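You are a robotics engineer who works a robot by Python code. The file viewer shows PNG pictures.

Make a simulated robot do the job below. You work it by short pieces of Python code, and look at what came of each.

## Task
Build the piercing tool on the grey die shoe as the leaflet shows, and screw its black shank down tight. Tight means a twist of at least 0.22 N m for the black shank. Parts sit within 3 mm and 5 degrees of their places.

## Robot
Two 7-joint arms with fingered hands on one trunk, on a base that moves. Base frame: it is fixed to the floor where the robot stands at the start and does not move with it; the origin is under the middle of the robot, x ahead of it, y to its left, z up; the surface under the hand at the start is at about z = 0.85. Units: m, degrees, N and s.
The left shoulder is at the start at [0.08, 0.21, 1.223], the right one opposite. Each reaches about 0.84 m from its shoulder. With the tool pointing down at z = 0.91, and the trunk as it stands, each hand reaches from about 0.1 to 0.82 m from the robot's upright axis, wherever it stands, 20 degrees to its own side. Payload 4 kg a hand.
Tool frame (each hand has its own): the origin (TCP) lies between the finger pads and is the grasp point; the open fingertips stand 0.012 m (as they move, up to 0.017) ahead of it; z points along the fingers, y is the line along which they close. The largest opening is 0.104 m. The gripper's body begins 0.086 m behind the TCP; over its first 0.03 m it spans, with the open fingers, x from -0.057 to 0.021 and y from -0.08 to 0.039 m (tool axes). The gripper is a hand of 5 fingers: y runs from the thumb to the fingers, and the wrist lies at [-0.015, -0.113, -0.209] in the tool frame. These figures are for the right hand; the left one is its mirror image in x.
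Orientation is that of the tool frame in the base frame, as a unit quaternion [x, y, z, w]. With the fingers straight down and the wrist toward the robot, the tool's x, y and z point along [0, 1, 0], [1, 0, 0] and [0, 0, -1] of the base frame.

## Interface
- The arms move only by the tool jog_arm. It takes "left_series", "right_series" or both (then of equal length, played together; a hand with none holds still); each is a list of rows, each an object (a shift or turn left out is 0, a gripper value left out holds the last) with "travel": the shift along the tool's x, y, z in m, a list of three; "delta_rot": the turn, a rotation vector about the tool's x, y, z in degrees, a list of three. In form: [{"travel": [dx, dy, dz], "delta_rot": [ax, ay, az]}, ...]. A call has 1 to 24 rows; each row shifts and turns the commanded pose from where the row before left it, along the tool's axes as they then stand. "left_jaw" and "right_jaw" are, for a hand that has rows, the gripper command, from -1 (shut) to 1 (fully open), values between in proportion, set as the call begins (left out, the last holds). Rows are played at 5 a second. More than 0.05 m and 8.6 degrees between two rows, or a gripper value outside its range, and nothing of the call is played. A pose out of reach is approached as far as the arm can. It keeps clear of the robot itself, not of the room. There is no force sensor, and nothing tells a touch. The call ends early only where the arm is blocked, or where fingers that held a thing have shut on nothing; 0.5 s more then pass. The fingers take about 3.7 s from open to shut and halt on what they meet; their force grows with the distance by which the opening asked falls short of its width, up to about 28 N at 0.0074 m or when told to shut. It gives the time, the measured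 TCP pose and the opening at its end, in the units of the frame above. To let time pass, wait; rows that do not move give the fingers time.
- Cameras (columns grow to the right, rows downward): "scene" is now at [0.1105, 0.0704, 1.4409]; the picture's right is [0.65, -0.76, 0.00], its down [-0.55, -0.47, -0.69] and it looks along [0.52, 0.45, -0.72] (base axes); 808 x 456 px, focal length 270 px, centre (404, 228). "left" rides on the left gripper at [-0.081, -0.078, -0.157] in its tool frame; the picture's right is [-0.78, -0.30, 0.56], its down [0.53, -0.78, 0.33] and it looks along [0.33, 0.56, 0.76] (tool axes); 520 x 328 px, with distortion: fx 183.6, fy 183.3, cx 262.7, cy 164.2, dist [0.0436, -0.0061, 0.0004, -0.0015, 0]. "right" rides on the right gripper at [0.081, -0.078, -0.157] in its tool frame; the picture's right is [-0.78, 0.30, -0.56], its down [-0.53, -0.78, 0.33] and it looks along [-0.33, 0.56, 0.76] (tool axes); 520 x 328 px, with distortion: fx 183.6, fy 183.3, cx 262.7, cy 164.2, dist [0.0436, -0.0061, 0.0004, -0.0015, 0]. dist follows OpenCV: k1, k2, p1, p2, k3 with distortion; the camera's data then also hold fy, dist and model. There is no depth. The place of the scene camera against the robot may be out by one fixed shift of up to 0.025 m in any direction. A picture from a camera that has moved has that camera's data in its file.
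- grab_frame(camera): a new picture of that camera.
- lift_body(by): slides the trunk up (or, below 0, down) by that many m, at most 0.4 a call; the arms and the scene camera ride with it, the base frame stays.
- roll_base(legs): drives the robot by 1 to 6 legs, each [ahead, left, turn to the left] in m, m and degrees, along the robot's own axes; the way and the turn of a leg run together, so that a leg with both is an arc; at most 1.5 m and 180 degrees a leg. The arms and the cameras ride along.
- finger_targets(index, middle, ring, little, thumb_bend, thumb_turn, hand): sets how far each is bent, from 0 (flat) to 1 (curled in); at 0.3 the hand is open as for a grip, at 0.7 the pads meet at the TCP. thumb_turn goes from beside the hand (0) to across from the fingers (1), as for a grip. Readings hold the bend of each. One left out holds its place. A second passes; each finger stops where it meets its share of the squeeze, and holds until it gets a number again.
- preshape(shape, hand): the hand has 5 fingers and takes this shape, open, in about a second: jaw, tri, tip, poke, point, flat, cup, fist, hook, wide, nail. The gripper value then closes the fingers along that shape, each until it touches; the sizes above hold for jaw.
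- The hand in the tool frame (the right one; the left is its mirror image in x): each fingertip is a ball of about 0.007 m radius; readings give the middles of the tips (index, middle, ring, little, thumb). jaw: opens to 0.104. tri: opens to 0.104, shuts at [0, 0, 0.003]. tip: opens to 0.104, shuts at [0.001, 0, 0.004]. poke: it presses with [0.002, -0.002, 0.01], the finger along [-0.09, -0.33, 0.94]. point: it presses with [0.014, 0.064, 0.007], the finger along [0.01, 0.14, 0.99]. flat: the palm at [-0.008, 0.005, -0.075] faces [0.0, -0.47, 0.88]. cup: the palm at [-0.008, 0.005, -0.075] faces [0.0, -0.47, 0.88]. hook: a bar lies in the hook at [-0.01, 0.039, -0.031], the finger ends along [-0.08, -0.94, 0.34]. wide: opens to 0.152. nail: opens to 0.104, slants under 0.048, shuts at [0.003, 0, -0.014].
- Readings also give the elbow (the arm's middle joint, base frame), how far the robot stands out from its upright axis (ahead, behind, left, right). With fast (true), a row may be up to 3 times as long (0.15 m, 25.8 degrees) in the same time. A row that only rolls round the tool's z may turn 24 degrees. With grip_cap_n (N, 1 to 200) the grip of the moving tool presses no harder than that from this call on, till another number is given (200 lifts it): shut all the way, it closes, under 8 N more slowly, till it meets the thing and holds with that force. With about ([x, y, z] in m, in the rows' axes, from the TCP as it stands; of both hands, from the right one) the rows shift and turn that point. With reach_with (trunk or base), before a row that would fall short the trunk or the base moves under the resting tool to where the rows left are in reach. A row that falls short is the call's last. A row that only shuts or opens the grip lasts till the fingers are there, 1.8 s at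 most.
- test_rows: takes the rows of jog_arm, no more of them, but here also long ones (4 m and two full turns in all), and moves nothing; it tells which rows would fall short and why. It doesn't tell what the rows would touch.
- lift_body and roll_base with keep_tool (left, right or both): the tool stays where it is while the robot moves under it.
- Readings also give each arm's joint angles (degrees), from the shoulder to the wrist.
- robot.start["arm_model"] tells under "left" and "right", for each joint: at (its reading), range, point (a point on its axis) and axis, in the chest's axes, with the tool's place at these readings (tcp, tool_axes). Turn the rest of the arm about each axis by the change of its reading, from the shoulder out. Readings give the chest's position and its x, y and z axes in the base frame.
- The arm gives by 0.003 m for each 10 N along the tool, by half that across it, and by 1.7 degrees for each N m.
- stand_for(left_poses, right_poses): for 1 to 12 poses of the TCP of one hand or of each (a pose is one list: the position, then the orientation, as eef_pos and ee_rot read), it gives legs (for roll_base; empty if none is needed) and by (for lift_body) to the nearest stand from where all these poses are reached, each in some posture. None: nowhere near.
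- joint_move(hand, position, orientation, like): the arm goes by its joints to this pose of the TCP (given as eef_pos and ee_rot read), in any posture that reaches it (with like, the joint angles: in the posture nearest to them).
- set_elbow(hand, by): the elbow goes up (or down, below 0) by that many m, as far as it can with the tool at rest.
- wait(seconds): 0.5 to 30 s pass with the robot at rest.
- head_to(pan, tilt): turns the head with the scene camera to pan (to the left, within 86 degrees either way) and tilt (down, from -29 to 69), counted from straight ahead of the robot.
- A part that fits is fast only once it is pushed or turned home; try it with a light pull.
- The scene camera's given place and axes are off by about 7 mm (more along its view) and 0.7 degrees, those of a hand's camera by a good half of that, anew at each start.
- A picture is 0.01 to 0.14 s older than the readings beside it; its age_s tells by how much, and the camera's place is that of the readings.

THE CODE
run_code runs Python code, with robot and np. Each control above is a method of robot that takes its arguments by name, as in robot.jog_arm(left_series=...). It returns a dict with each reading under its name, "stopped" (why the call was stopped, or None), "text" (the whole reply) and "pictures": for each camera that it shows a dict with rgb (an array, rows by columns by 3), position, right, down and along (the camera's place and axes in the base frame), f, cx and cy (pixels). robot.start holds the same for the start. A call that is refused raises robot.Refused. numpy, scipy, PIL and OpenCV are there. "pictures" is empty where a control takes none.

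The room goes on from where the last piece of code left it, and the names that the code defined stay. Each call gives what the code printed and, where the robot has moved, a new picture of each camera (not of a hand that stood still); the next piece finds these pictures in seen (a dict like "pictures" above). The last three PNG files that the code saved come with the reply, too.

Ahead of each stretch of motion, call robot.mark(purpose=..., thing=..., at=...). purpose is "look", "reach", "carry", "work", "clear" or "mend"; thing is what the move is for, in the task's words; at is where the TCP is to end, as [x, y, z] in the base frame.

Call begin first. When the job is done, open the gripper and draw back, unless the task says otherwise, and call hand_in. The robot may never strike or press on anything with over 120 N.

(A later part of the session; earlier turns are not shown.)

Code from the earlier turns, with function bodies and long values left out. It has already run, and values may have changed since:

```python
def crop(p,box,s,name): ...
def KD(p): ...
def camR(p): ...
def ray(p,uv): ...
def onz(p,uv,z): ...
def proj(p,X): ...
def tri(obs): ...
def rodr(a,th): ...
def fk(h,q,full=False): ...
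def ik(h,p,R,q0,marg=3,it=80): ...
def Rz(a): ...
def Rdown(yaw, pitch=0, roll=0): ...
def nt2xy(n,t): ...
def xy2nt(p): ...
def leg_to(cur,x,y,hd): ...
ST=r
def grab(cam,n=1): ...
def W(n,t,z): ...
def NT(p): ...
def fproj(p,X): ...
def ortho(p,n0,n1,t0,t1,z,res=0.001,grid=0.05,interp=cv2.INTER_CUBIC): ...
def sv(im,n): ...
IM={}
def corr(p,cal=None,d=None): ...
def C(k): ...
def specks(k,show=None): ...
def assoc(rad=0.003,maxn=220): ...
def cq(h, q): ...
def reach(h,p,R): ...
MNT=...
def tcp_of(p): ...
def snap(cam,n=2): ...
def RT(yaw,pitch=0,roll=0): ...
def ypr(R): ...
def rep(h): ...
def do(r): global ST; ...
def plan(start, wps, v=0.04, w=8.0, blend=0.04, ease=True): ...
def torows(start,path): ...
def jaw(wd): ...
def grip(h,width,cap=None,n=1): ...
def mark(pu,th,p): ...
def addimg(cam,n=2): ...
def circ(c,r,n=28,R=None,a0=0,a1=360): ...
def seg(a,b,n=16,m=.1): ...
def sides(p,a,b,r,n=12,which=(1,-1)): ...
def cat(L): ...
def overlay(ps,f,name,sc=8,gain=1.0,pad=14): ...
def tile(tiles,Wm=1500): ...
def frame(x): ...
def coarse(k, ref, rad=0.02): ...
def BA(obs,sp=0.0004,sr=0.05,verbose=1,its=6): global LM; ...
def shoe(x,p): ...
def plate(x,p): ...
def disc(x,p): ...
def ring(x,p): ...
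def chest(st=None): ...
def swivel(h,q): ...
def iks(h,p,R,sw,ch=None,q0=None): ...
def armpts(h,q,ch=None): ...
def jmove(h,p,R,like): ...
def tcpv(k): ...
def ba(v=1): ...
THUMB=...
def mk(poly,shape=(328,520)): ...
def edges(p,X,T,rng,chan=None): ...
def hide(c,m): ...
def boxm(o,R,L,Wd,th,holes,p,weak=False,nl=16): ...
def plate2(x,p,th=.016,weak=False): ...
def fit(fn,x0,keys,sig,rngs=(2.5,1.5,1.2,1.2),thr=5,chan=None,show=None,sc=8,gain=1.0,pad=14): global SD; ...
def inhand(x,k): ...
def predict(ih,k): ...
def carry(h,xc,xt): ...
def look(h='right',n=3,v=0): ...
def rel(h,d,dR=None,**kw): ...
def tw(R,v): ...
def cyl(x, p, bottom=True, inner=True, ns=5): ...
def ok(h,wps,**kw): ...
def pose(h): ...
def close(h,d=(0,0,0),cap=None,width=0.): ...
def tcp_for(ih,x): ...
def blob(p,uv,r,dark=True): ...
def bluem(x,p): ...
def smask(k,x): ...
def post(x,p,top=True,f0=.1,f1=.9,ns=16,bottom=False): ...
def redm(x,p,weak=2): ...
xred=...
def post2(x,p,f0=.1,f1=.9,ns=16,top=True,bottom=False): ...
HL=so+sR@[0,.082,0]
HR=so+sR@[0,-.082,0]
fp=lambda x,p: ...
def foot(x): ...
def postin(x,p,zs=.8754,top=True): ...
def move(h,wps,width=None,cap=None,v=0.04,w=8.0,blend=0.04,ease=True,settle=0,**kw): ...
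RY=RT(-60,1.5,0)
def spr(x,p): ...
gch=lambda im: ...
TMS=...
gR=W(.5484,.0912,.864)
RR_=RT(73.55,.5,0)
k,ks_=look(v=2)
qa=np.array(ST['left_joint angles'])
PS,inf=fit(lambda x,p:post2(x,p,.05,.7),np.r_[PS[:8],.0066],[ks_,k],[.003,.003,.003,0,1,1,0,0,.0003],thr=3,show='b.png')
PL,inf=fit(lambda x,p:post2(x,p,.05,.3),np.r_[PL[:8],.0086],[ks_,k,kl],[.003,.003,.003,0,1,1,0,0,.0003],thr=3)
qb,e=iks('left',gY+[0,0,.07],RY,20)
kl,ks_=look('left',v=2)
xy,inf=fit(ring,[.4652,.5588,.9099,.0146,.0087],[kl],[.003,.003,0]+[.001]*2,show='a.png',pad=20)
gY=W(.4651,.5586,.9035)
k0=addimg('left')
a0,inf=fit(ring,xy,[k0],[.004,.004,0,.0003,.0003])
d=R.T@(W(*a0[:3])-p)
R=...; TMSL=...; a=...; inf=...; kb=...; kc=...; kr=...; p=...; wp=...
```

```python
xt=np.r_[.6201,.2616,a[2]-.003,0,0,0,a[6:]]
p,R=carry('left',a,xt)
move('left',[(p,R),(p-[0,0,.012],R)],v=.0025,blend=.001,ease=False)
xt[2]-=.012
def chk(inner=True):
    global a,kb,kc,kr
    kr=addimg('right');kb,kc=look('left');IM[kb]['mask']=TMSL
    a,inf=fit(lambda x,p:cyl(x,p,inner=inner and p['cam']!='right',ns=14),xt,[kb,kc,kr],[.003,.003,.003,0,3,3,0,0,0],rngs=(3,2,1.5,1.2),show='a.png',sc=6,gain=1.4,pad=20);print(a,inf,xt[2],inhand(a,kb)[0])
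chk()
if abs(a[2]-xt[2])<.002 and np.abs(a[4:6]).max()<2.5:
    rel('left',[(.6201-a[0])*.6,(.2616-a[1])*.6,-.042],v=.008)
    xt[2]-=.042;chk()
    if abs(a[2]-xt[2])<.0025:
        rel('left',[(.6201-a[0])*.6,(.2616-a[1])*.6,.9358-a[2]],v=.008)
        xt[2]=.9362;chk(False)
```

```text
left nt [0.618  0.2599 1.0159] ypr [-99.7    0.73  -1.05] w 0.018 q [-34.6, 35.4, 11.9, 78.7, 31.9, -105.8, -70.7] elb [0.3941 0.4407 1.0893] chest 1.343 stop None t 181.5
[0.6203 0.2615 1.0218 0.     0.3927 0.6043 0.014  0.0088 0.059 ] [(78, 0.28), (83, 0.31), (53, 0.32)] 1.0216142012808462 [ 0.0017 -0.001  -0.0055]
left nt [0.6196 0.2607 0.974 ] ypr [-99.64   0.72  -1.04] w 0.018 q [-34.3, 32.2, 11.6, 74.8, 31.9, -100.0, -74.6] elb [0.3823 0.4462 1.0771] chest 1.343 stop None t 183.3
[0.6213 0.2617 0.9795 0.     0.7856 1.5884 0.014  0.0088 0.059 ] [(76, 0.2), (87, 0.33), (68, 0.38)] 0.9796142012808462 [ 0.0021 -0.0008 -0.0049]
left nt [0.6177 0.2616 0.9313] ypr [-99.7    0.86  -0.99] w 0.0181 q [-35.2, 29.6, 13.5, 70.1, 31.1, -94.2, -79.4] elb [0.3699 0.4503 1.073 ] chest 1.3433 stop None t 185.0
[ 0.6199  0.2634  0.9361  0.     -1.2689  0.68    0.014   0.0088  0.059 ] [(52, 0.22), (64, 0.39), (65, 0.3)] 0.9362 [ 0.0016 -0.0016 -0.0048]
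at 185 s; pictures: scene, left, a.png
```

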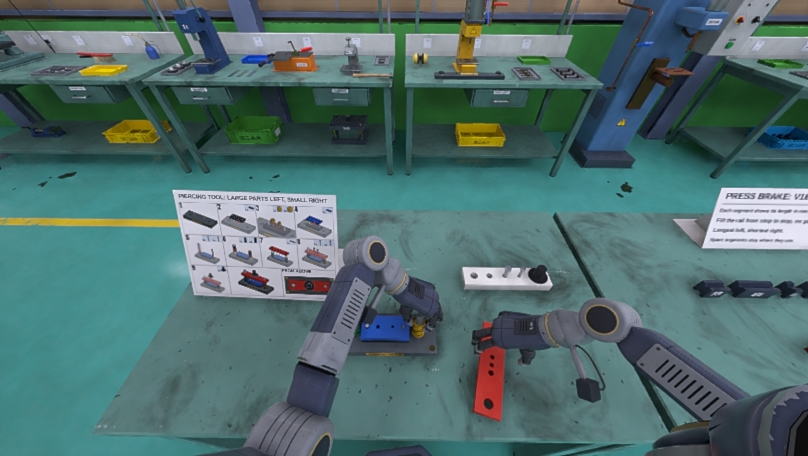

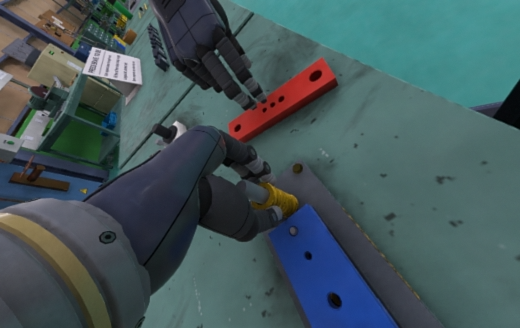

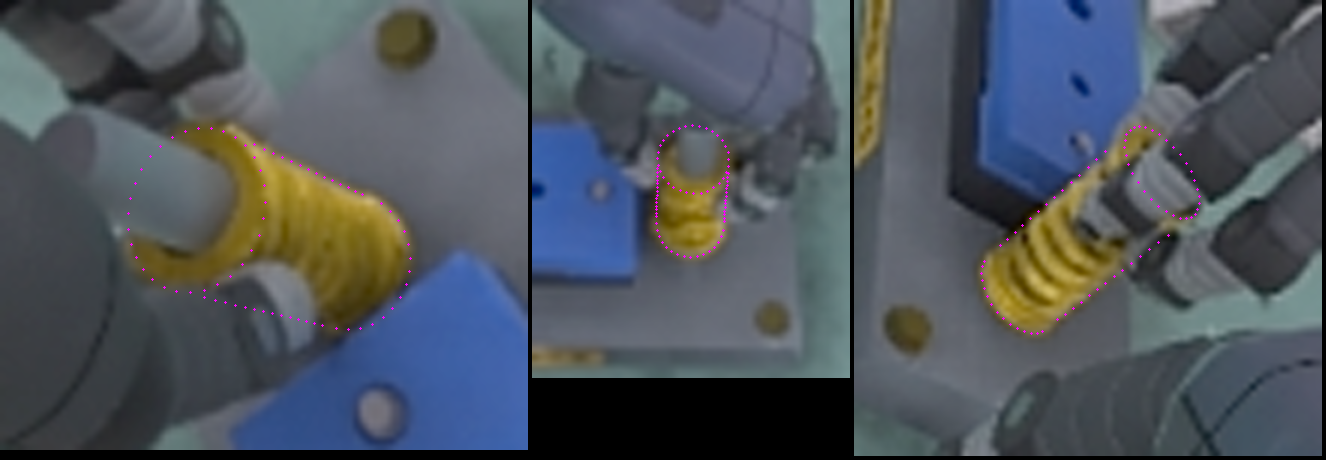

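```python
def simcam(h,p,R):
    q=dict(IM['l0' if h=='left' else 'r0']);q['position']=p+R@MNT[h][0];q['right'],q['down'],q['along']=(R@MNT[h][1]).T;return q
PK=(W(.615,.57,.98),RT(-78,20,0))
print(fproj(simcam('left',*PK),[W(.62,.45,1.0),W(.62,.24,1.0),W(.59,.24,1.02),W(.62,.3435,1.04),W(.62,.43,.876)]))
mark('clear','yellow spring',PK[0])
grip('left',.042)
p,R=pose('left')
wp=[(p+[0,0,.09],R),(W(.60,.47,1.03),RT(-85,12)),PK]
if ok('left',wp,w=8.4,v=.035,blend=.02):
    move('left',wp,w=8.4,v=.035,blend=.02)
    kl=addimg('left',3);k,ks_=look(v=3)
    IM[k]['mask']=mk([[(232,240),(245,234),(270,228),(282,200),(302,180),(330,180),(340,240),(280,265),(235,262)]])
    xred,inf=fit(redm,xred,[k,'r0','r68','s108'],[.004,.004,.004,2,0,0,.004,.003]+[.001]*5,show='a.png',sc=5);print('red',xred,inf)
    print(fit(redm,xred,[k],[.004,.004,0,2,0,0,0,0]+[0]*5))
    PS,inf=fit(lambda x,p:post2(x,p,.05,.27),np.r_[PS[:8],.0066],[ks_,k,kl],[.003,.003,.003,0,1,1,0,0,.0003],thr=3,show='b.png');print('small',PS,inf)
    PL,inf=fit(lambda x,p:post2(x,p,.05,.3),np.r_[PL[:8],.0086],[ks_,k,kl],[.003,.003,.003,0,1,1,0,0,.0003],thr=3,show='c.png');print('large',PL,inf)
```

```text
[[258.0702 122.6977]
 [266.6469  69.7919]
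 [272.1147  51.963 ]
 [248.7944  71.7018]
 [301.2786 162.8201]]
left nt [0.6176 0.2618 0.9299] ypr [-99.64   0.77  -1.  ] w 0.0423 q [-35.2, 29.6, 13.4, 69.9, 31.1, -94.1, -79.4] elb [0.3699 0.4503 1.073 ] chest 1.3433 stop None t 186.5
[[-0.0095, 0.028, 0.0035], [0.0092, 0.0282, 0.0039], [0.0251, -0.0059, -0.0566], [0.0374, -0.0073, -0.0613], [0.0, -0.0297, 0.0025]] [0.53, 0.54, 0.96, 0.96, 0.54, 1.0]
left nt [0.6181 0.5708 0.9801] ypr [-78.21  19.79  -0.16] w 0.0423 q [26.3, 26.7, 1.5, 73.7, 57.3, -114.9, -93.7] elb [0.3569 0.5805 1.0672] chest 1.3428 stop None t 190.1
scene [ 5.5  4.1 -4.3] [ 0.17  0.18 -0.39] sd [0.5 4.  4.3] [0.01 0.02 0.02]
left [-1.4  1.1 -1.9] [-0.53 -0.14 -0.07] sd [0.2 0.2 0.2] [0.02 0.02 0.02]
right [-0.5  0.5  3.9] [-0.26 -0.01  0.02] sd [0.1 0.1 0.1] [0.01 0.01 0.01]
shift [ 0.0008 -0.0005 -0.0173] zt 0.8505 0.0
l140 (57, 0.18) [-0.3 -0.8  0.5] [ 0.01  0.04 -0.04]
r141 (68, 0.16) [-0.5 -0.8 -0.2] [ 0.    0.01 -0.04]
s142 (240, 0.14) [-0.1 -0.3  0.2] [-0.  0. -0.]
red [ 0.5484  0.091   0.8677 73.5157  0.      0.      0.2081  0.0566  0.0103  0.0081  0.0061  0.0051  0.0047] [(129, 0.1), (174, 0.1), (174, 0.1), (174, 0.2)]
(array([ 0.5484,  0.091 ,  0.8677, 73.4047,  0.    ,  0.    ,  0.2081,  0.0566,  0.0103,  0.0081,  0.0061,  0.0051,  0.0047]), [(129, 0.11)])
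small [ 0.6202  0.262   0.9704  0.     -0.9937  0.2797  0.0081  0.1133  0.0067] [(54, 0.11), (59, 0.11), (57, 0.2)]
large [ 0.6187  0.4258  0.9784  0.     -0.3927 -0.1496  0.0101  0.1232  0.0087] [(60, 0.19), (53, 0.12), (61, 0.2)]
at 190 s; pictures: scene, left, a.png, b.png, c.png
```

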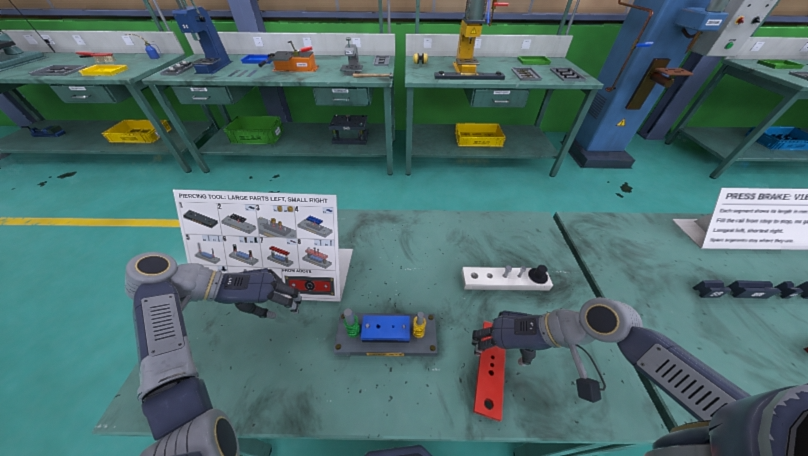

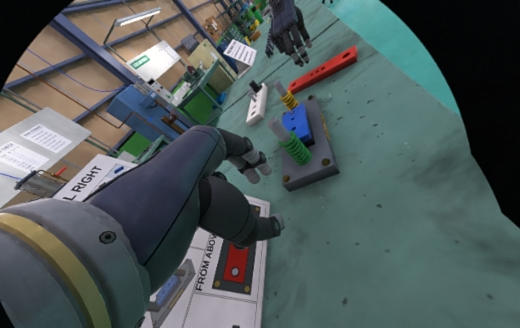

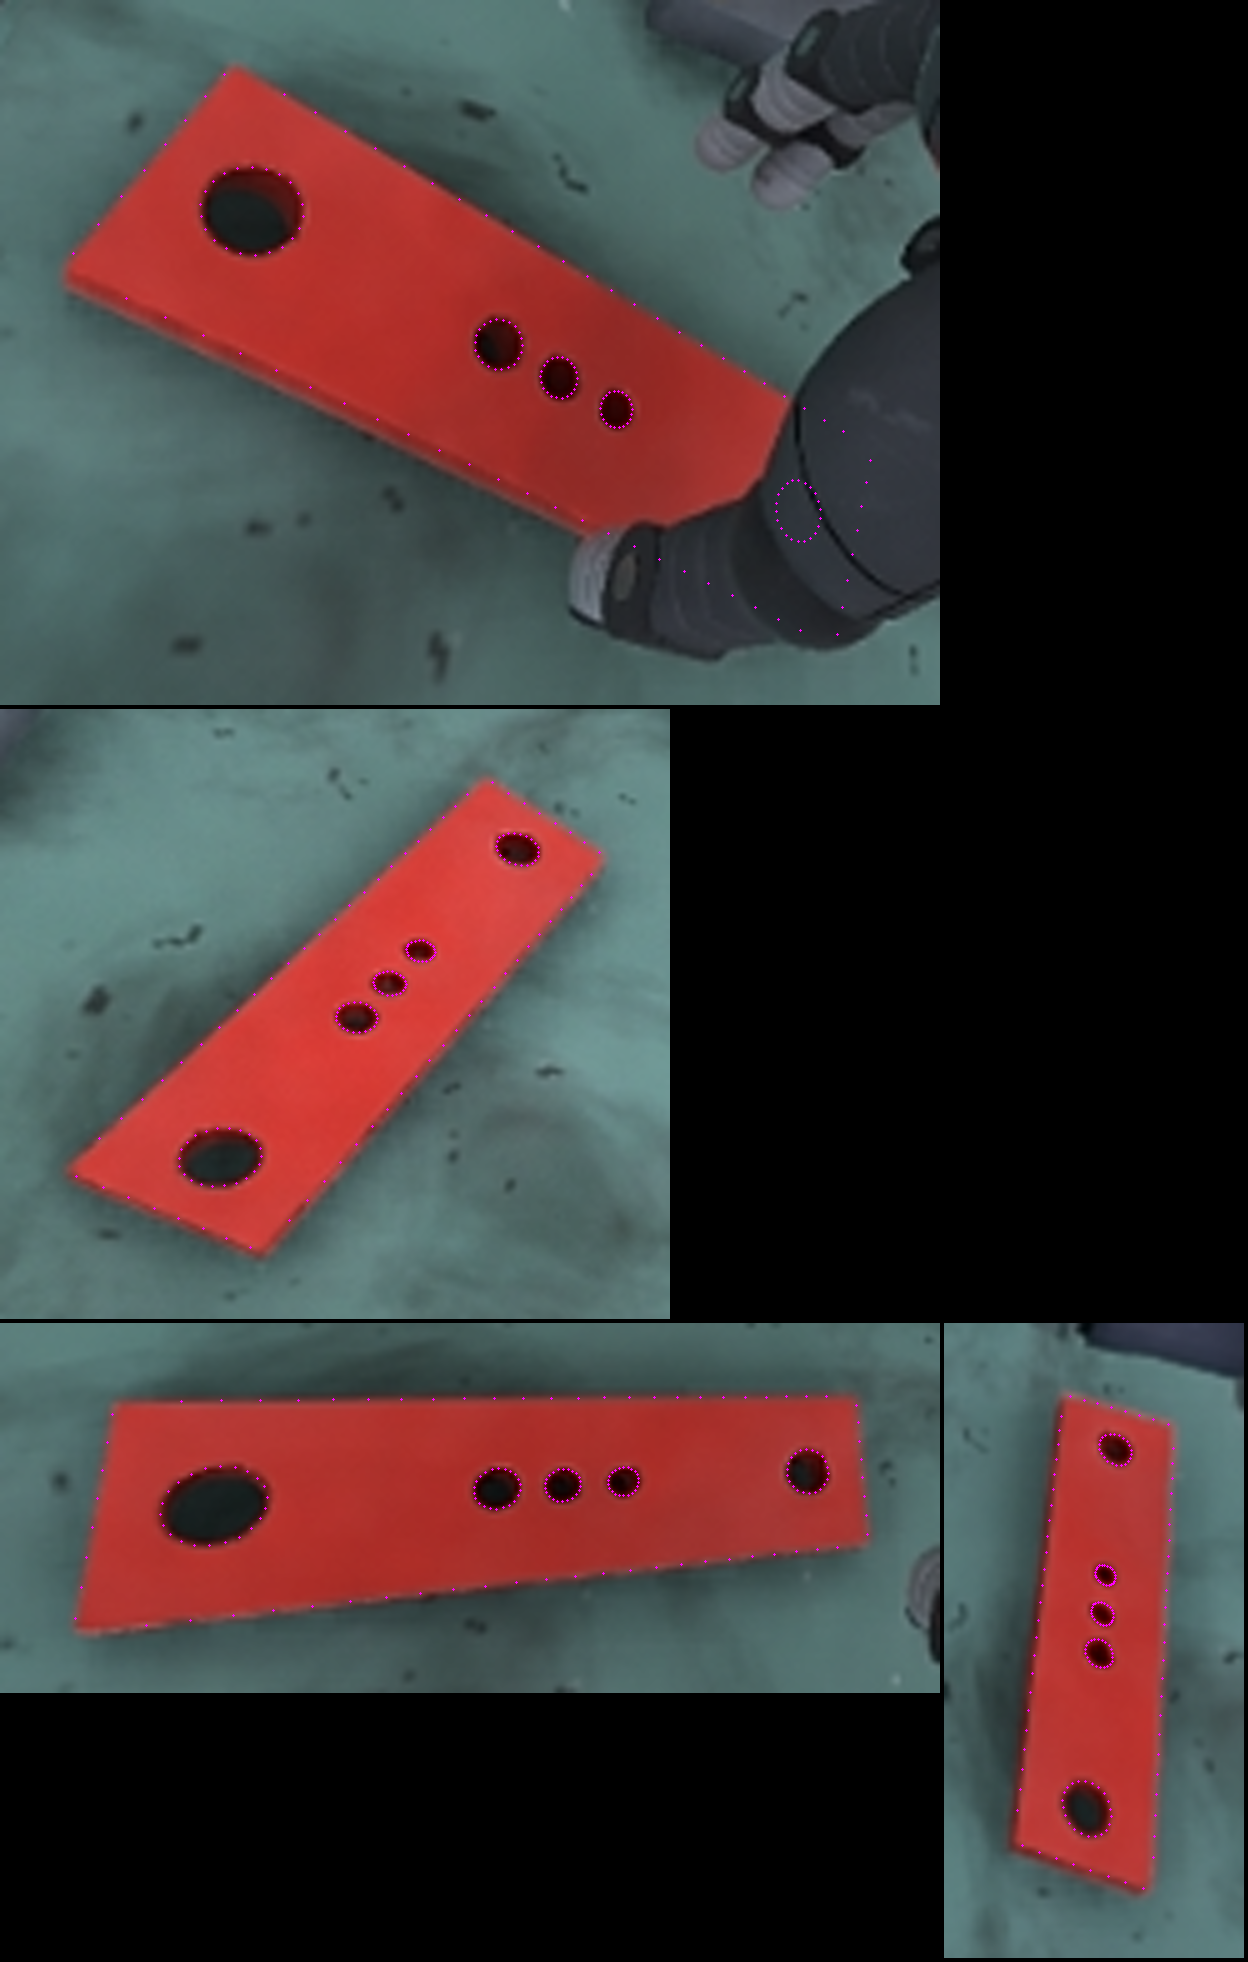

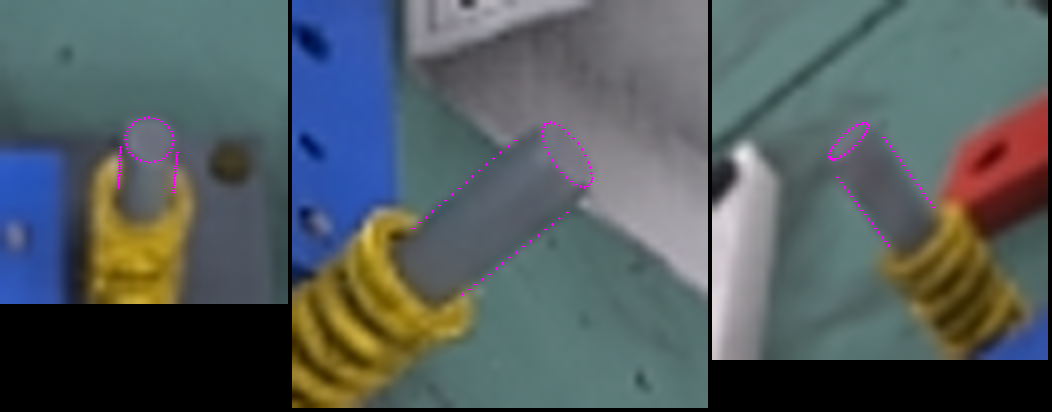

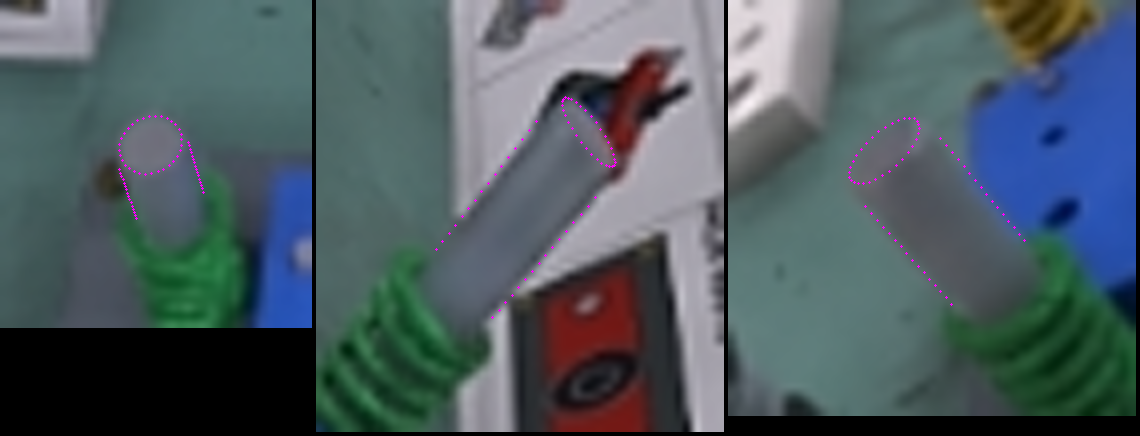

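```python
o,Rr=frame(xred);gR=W(xred[0],xred[1],.8642)+Rr@[0,-.0008,0]
mark('reach','red top plate',gR)
move('right',[(gR+[0,0,.03],RR_),(gR,RR_)],v=.016,blend=.01)
k0,ks_=look();IM[k0]['mask']=mk([THUMB])
RED=[.208,.056,.0104,.0083,.0062,.0052,.0048];rd=[.0005,.0005]+[.0003]*5
a0,inf=fit(redm,np.r_[xred[:6],RED],[k0],[.005,.005,0,3,0,0]+rd);p,R=tcpv(k0);d=R.T@(W(*a0[:3])-p);print(a0,inf,d)
if np.abs(d[:2]).max()<.004 and inf[0][0]>80:
    close('right',(d[0]-.0008,d[1],0),cap=200)
    k1,ks_=look();IM[k1]['mask']=mk([THUMB])
    a1,inf=fit(redm,a0,[k1],[.005,.005,0,3,0,0]+rd);print(a1,inf,inhand(a1,k1)[0])
    print(fit(redm,a1,[k1],[.005,.005,.003,3,3,3]+rd))
    mark('carry','red top plate',W(.6195,.3437,.949))
    p,R=pose('right')
    move('right',[(p+[0,0,.05],R)],v=.014)
    kl=addimg('left');kb,kc=look();IM[kb]['mask']=mk([THUMB])
    x0=np.r_[predict(inhand(a1,k1),kb),RED];print('pred',x0[:6])
    a,inf=fit(redm,x0,[kb],[.005,.005,.003,3,3,3]+rd,show='a.png',sc=5);print(a,inf,ST['right_fingertips'])
```

```text
right nt [0.5481 0.0924 0.8645] ypr [73.66  0.79  0.02] w 0.0782 q [99.9, 54.9, -124.5, 96.4, 86.7, -47.5, -72.5] elb [ 0.2785 -0.1493  1.1807] chest 1.3424 stop None t 191.7
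[ 0.5485  0.0912  0.8677 73.4536  0.      0.      0.208   0.0562  0.0103  0.0083  0.0062  0.0052  0.0048] [(109, 0.18)] [ 0.      0.0001 -0.003 ]
right nt [0.548  0.0924 0.8645] ypr [73.63  0.76  0.03] w 0.0455 q [99.9, 54.9, -124.5, 96.4, 86.6, -47.5, -72.3] elb [ 0.2766 -0.1461  1.1792] chest 1.3424 stop None t 193.6
[[0.0081, 0.0319, 0.0033], [-0.0079, 0.0315, 0.0026], [-0.0259, -0.0069, -0.0619], [-0.0362, -0.0078, -0.0658], [0.0001, -0.0329, 0.0034]] [0.51, 0.51, 0.99, 1.0, 0.55, 1.0]
[ 0.5484  0.0911  0.8677 73.5219  0.      0.      0.2079  0.0561  0.0102  0.0083  0.0061  0.0053  0.0047] [(109, 0.19)] [-0.0001 -0.     -0.0031]
(array([ 0.5486,  0.0912,  0.8673, 73.5608,  1.9563, -0.4276,  0.2081,  0.0552,  0.0101,  0.0083,  0.0061,  0.0052,  0.0047]), [(109, 0.1)])
right nt [0.5496 0.0919 0.9145] ypr [73.64  0.74  0.01] w 0.0442 q [100.3, 59.9, -120.5, 104.6, 87.0, -51.2, -65.6] elb [ 0.2748 -0.1639  1.1998] chest 1.3423 stop None t 195.2
pred [ 0.5497  0.0918  0.9182 73.5162  0.0389 -0.0015]
[ 0.5499  0.0916  0.9172 73.6148  1.3526  0.4663  0.208   0.0558  0.0101  0.0083  0.0061  0.0053  0.0046] [(102, 0.09)] [[0.0081, 0.0319, 0.0033], [-0.0076, 0.032, 0.0039], [-0.025, -0.005, -0.0659], [-0.037, -0.0056, -0.0717], [0.0001, -0.0329, 0.0034]]
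at 195 s; pictures: scene, right, a.png
```

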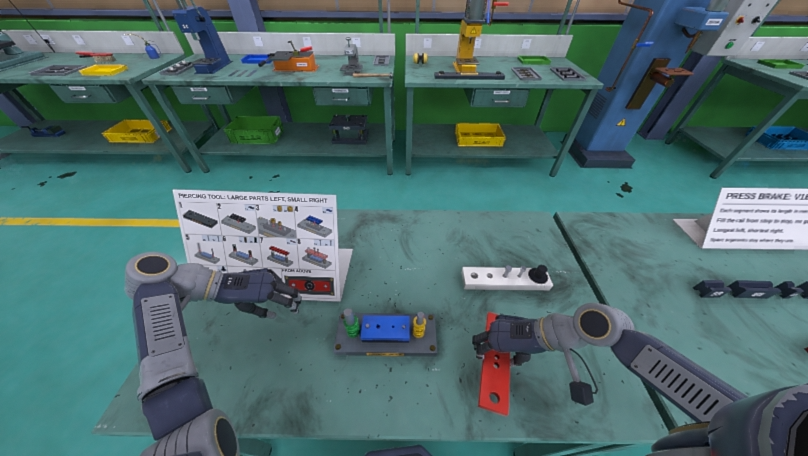

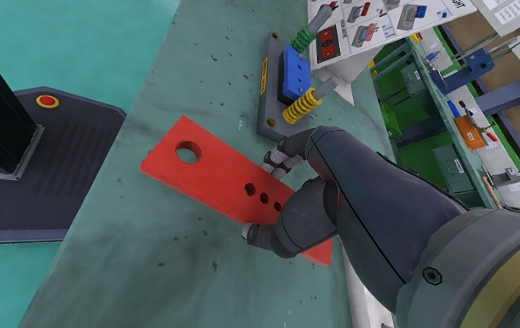

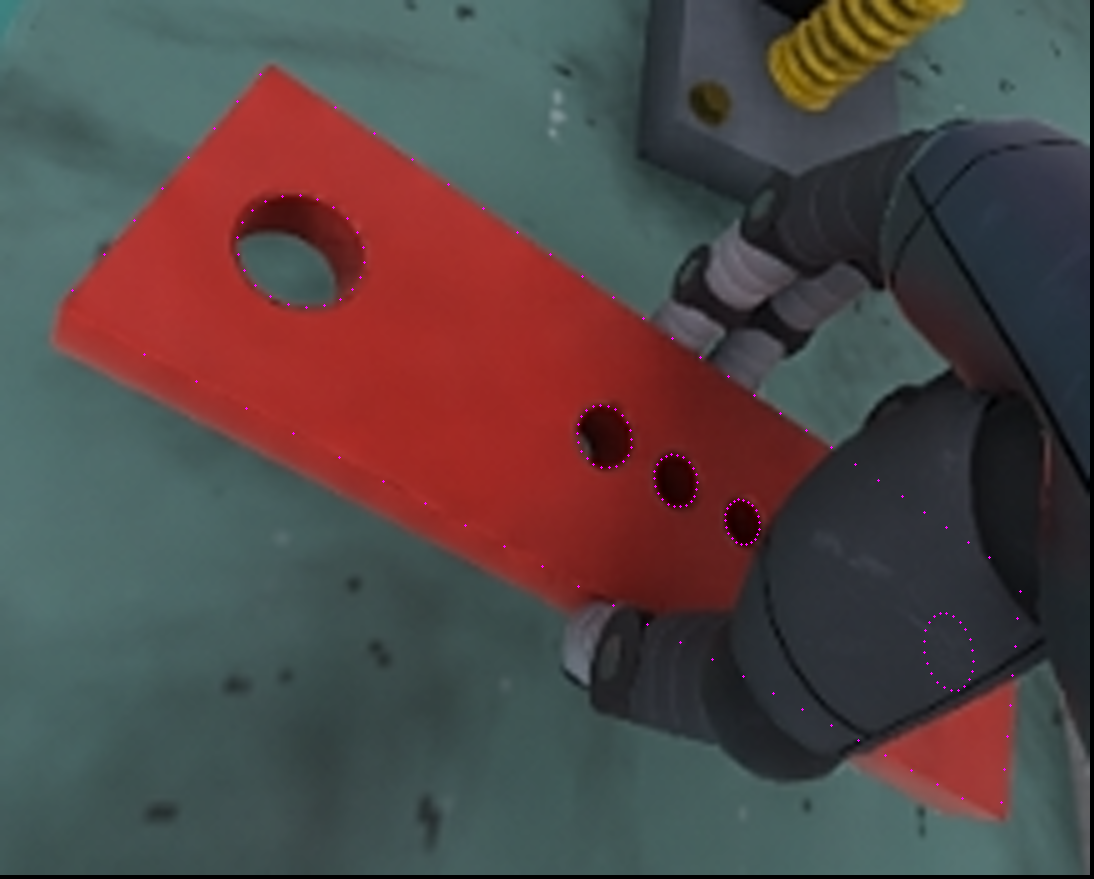

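```python
ihR=inhand(a1,k1)
TGT=np.array([(PL[0]+PS[0])/2,(PL[1]+PS[1])/2,0,np.degrees(np.arctan2(PS[0]-PL[0],PL[1]-PS[1])),0,0]);print(TGT)
pe=tcp_for(ihR,TGT+[0,0,1.008,0,0,0])
p,R=pose('right')
wp=[(W(.555,.10,1.025),RT(55,.5)),(pe[0]+[0,0,.02],pe[1]),pe]
THR=mk([[(238,224),(246,219),(270,219),(277,203),(288,191),(301,183),(301,176),(312,172),(300,150),(305,125),(345,120),(520,200),(520,328),(345,328),(338,238),(300,258),(280,262),(240,246)]])
def red3(x,p):
    X,T=redm(x,p,False)
    if p['cam']=='left': T[-110:]=np.nan
    return X,T
def mred(x0,show='a.png',rngs=(3,2,1.5,1.2)):
    global kl,kb,kc
    kl=addimg('left',3);kb,kc=look();IM[kb]['mask']=THR
    a,inf=fit(red3,np.r_[x0[:6],RED],[kb,kl],[.005,.005,.003,3,3,3]+rd,rngs=rngs,show=show,sc=5,pad=20);o,R=frame(a)
    print(a[:8],inf,'\n holes bottom',NT(o+R@[0,.082,-.018]),NT(o+R@[0,-.082,-.018]),'posts',PL[:3],PS[:3],'inhand',inhand(a,kb)[0]);return a
if ok('right',wp,w=7,v=.03,blend=.04):
    move('right',wp,w=7,v=.03,blend=.04,settle=1)
    p,R=pose('right');o=p+R@ihR[0]
    a=mred(np.r_[NT(o),TGT[3],0,0],rngs=(4,3,2,1.5,1.2))
```

```text
[0.6195 0.3439 0.     0.5251 0.     0.    ]
right nt [0.6173 0.3453 1.0038] ypr [ 0.4   0.5  -0.42] w 0.0439 q [15.7, 34.7, -78.6, 106.7, -1.5, -100.8, 70.4] elb [0.47   0.0549 1.0929] chest 1.3419 stop None t 198.4
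[ 0.6163  0.3443  1.0063  0.2494 -0.2951 -1.263   0.208   0.0555] [(112, 0.12), (51, 0.39)] 
 holes bottom [0.6164 0.4262 0.9879] [0.6171 0.2622 0.9888] posts [0.6187 0.4258 0.9784] [0.6202 0.262  0.9704] inhand [-0.0002 -0.0005 -0.0024]
at 198 s; pictures: scene, right, a.png
```

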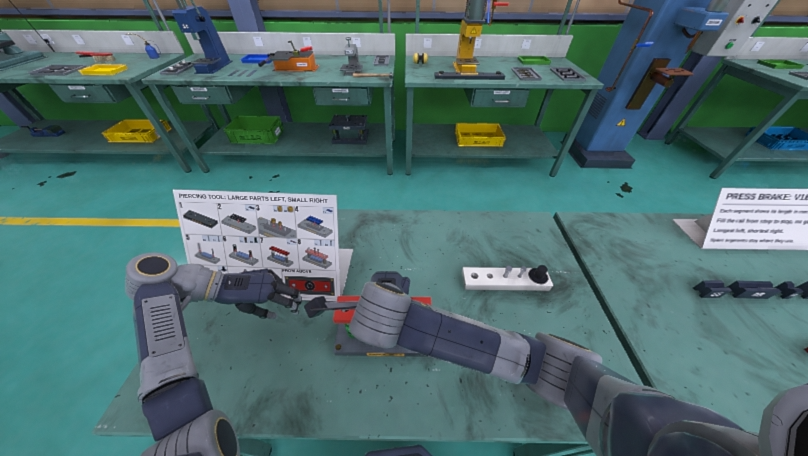

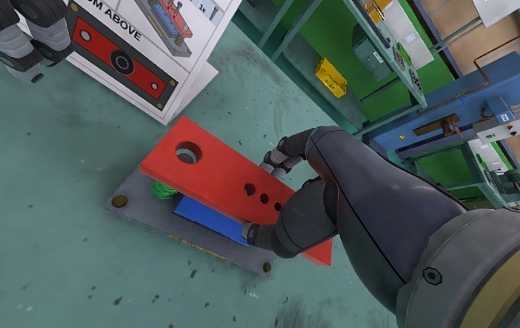

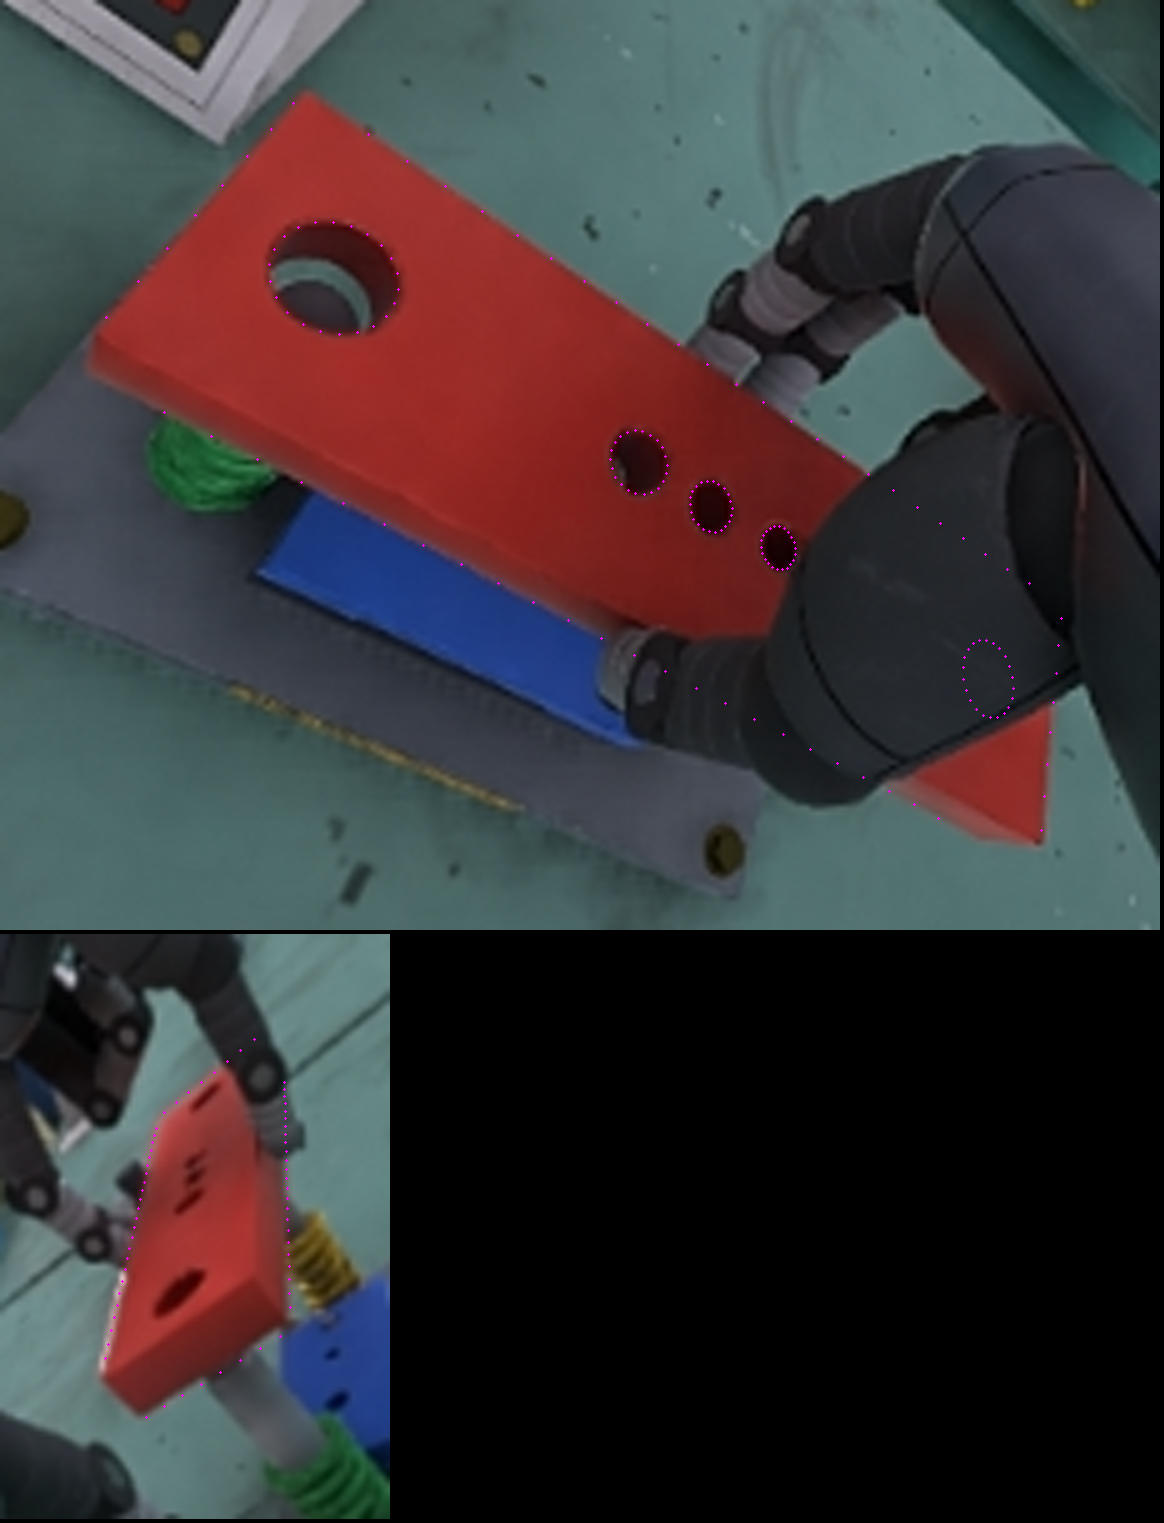

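```python
def red4(x,p):
    o,R=frame(x);L,Wd,r1,r2,r3,r4,r5,th=x[6:14]
    c=boxm(o,R,L,Wd,th,[(.082,r1),(-.082,r2),(.018,r3),(0,r4),(-.018,r5)],p,False,24)
    if p['cam']=='left': c[1][-88:]=np.nan
    b=o+R@[0,.082,-th];cb=circ(b,r1,30,R);f=(o+R@[0,.082,0]-p['position'])@R[:,2]/((cb[0]-p['position'])@R[:,2]);top=p['position']+(cb[0]-p['position'])*f[:,None]
    return cat([c,hide(cb,(np.linalg.norm(top-(o+R@[0,.082,0]),axis=1)>r1*.85)|(x[2]<.9965))])
a2,inf=fit(red4,np.r_[a,.018],[kb,kl],[.005,.005,.003,3,3,3]+rd+[.002],rngs=(1.5,1.2,1.2));print(a2,inf,SD[:6])
RTH=a2[13]
def mred(x0,show='a.png',rngs=(3,2,1.5,1.2)):
    global kl,kb,kc
    kl=addimg('left',3);kb,kc=look();IM[kb]['mask']=THR
    a,inf=fit(red4,np.r_[x0[:6],RED,RTH],[kb,kl],[.005,.005,.003,3,3,3]+rd+[0],rngs=rngs,show=show,sc=5,pad=20);o,R=frame(a)
    print(a[:8],inf,'\n holes bottom',NT(o+R@[0,.082,-RTH]),NT(o+R@[0,-.082,-RTH]),'posts',PL[:3],PS[:3],'inhand',inhand(a,kb)[0]);return a
xt=TGT+[0,0,.9784+RTH+.002,0,0,0]
xc=a2.copy();xc[5]*=.8
move('right',[carry('right',xc,xt)],v=.003)
a=mred(xt)
```

```text
[ 0.6163  0.3444  1.0064  0.2265 -0.2998 -0.3976  0.2079  0.0562  0.0103  0.0083  0.0063  0.0051  0.0044  0.0163] [(124, 0.11), (73, 0.2)] [0.0001 0.0001 0.0002 0.0846 0.0983 0.3457]
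right nt [0.6221 0.3448 0.9946] ypr [0.96 0.44 0.1 ] w 0.0439 q [17.7, 33.8, -79.5, 105.7, -1.8, -97.9, 69.5] elb [0.4671 0.0504 1.0914] chest 1.3436 stop None t 200.0
[ 0.6215  0.3444  0.9976  0.8568  0.153  -0.4883  0.2079  0.0562] [(125, 0.11), (74, 0.22)] 
 holes bottom [0.6204 0.4264 0.9815] [0.6228 0.2624 0.9811] posts [0.6187 0.4258 0.9784] [0.6202 0.262  0.9704] inhand [-0.0002 -0.0006 -0.0026]
at 200 s; pictures: scene, right, a.png
```

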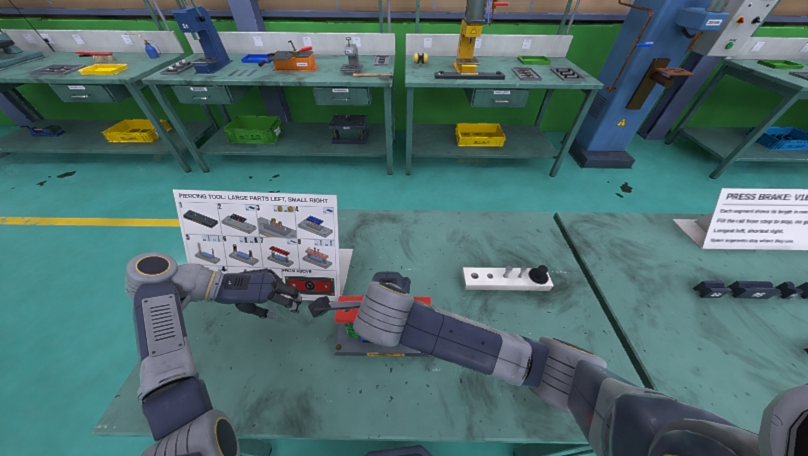

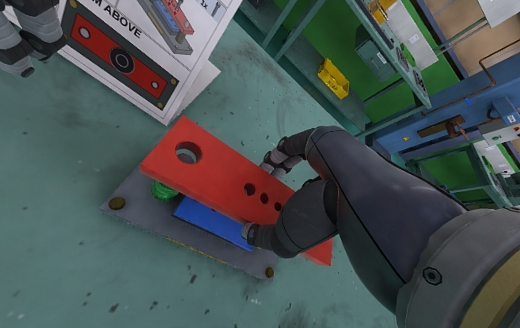

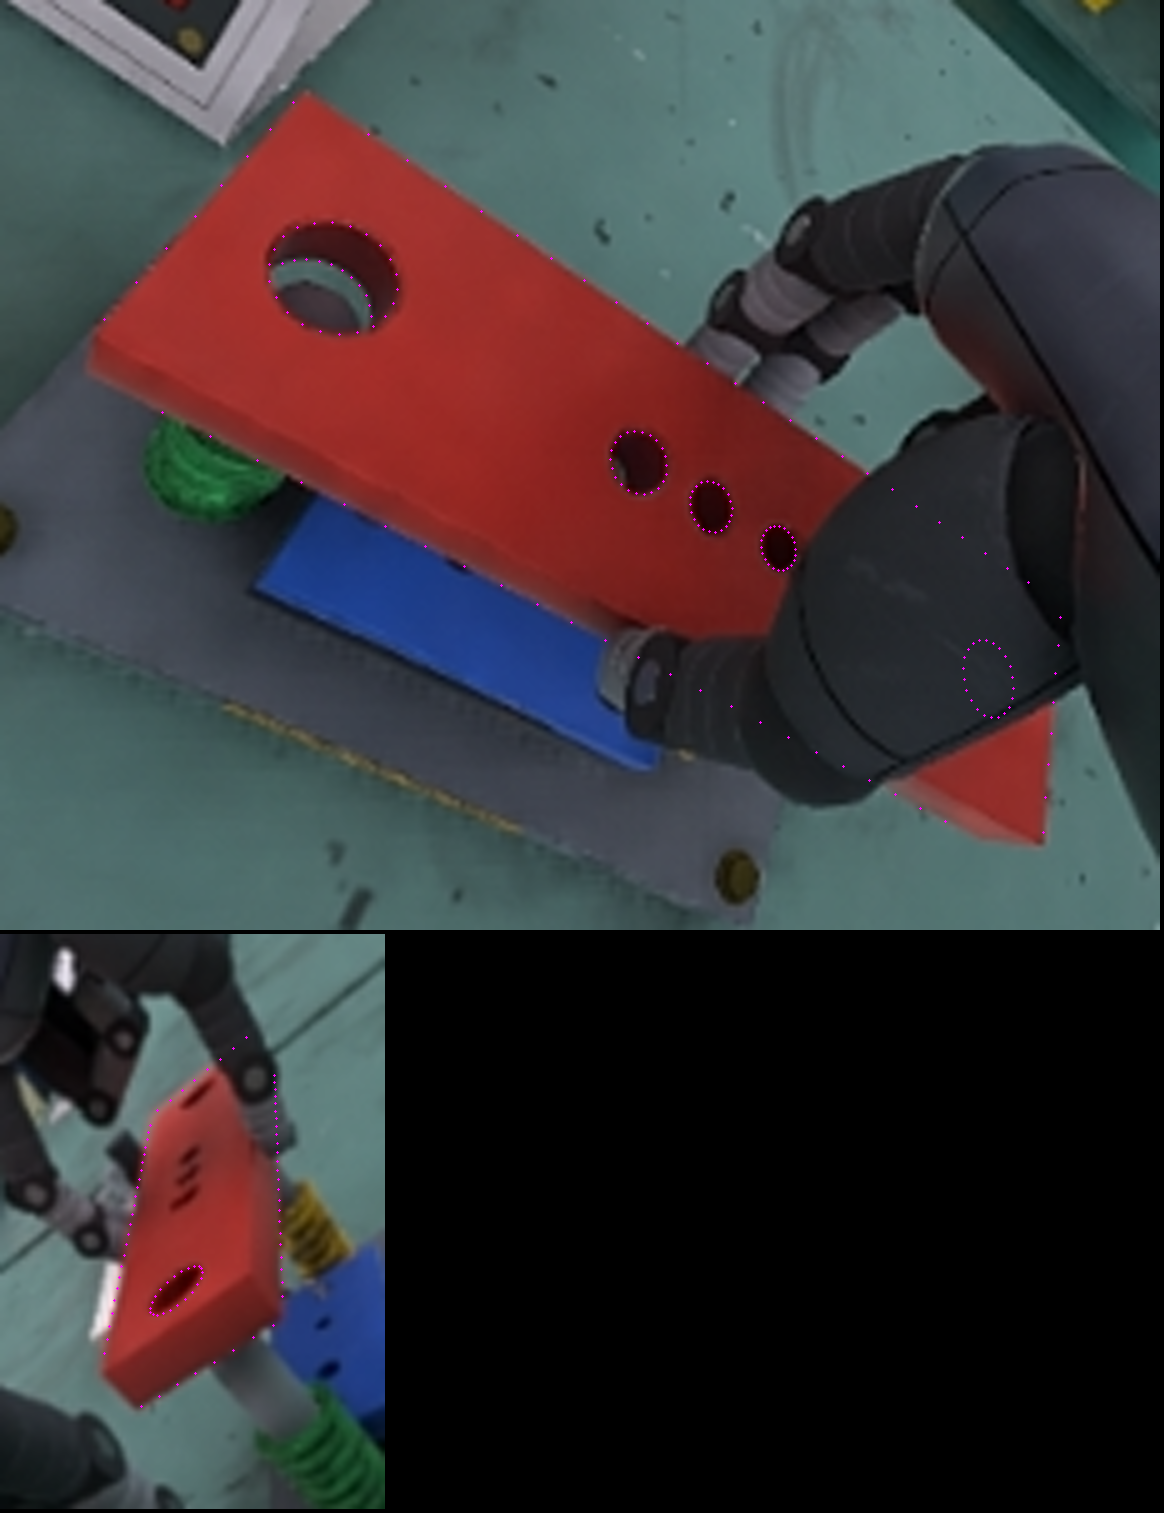

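```python
xt=TGT+[0,0,a[2]-.001,0,0,0];xt=a[:6]+(xt-a[:6])*[.75,.75,1,.6,.5,.5]
p,R=carry('right',a,xt)
move('right',[(p,R),(p-[0,0,.0075],R)],v=.0016,blend=.0003,ease=False)
xt=TGT+[0,0,xt[2]-.0075,0,0,0];print(xt)
a=mred(xt)
```

```text
right nt [0.6216 0.3447 0.9848] ypr [0.47 0.39 0.  ] w 0.0439 q [18.3, 32.5, -80.6, 104.8, -3.2, -96.7, 70.2] elb [0.4611 0.0526 1.0895] chest 1.3436 stop None t 201.5
[0.6195 0.3439 0.9891 0.5251 0.     0.    ]
[ 0.62    0.3441  0.9879  0.5598 -0.5278 -0.2192  0.2081  0.0563] [(112, 0.1), (69, 0.2)] 
 holes bottom [0.6193 0.4259 0.9709] [0.6209 0.2619 0.9724] posts [0.6187 0.4258 0.9784] [0.6202 0.262  0.9704] inhand [-0.0003 -0.0006 -0.0024]
at 202 s; pictures: scene, right, a.png
```

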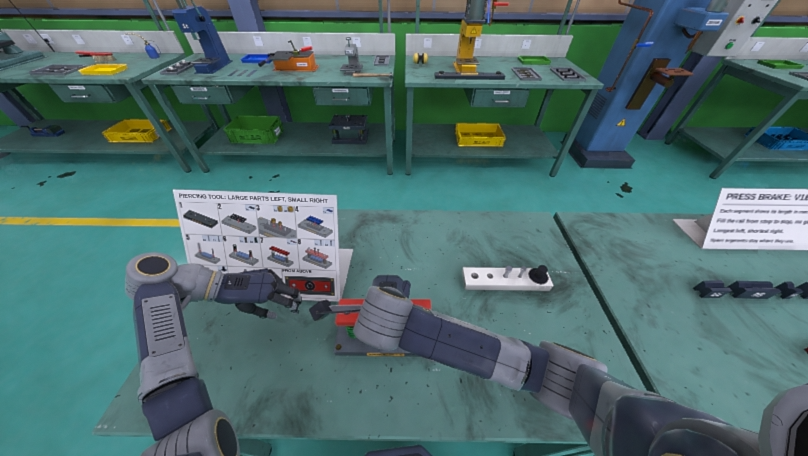

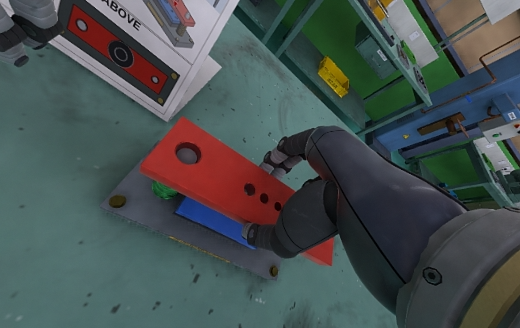

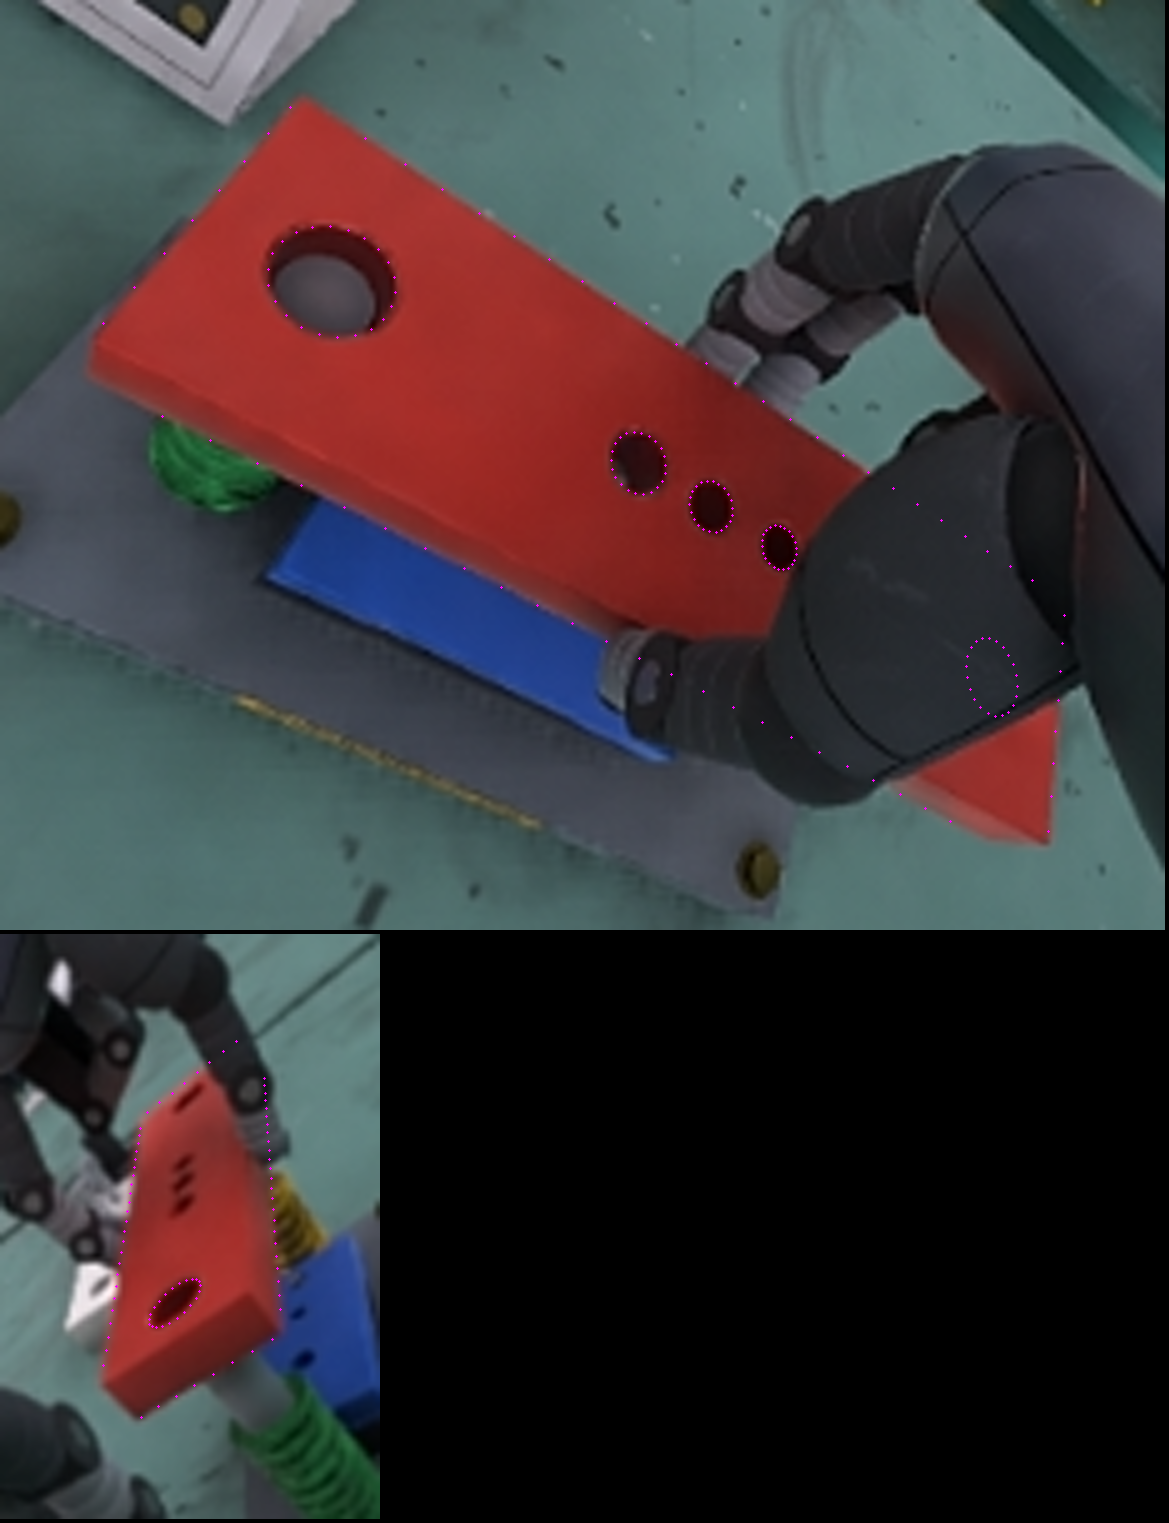

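```python
p,R=pose('right');p=p+W(-.001,0,0);R=Rz(-.1)@R
move('right',[(p,R),(p-[0,0,.005],R)],v=.0014,blend=.0003,ease=False)
xt=TGT+[0,0,a[2]-.005,0,0,0];print(xt)
a=mred(xt)
```

```text
right nt [0.6206 0.3453 0.9809] ypr [0.5  0.47 0.06] w 0.0439 q [18.9, 32.7, -81.8, 104.5, -3.0, -96.2, 70.9] elb [0.4604 0.0482 1.0919] chest 1.3426 stop None t 202.7
[0.6195 0.3439 0.9829 0.5251 0.     0.    ]
[ 0.6193  0.3438  0.9834  0.4474  0.3046 -0.3765  0.2079  0.0563] [(113, 0.13), (68, 0.18)] 
 holes bottom [0.6188 0.4258 0.9676] [0.62   0.2619 0.9667] posts [0.6187 0.4258 0.9784] [0.6202 0.262  0.9704] inhand [-0.0004 -0.0006 -0.0025]
at 203 s; pictures: scene, right, a.png
```

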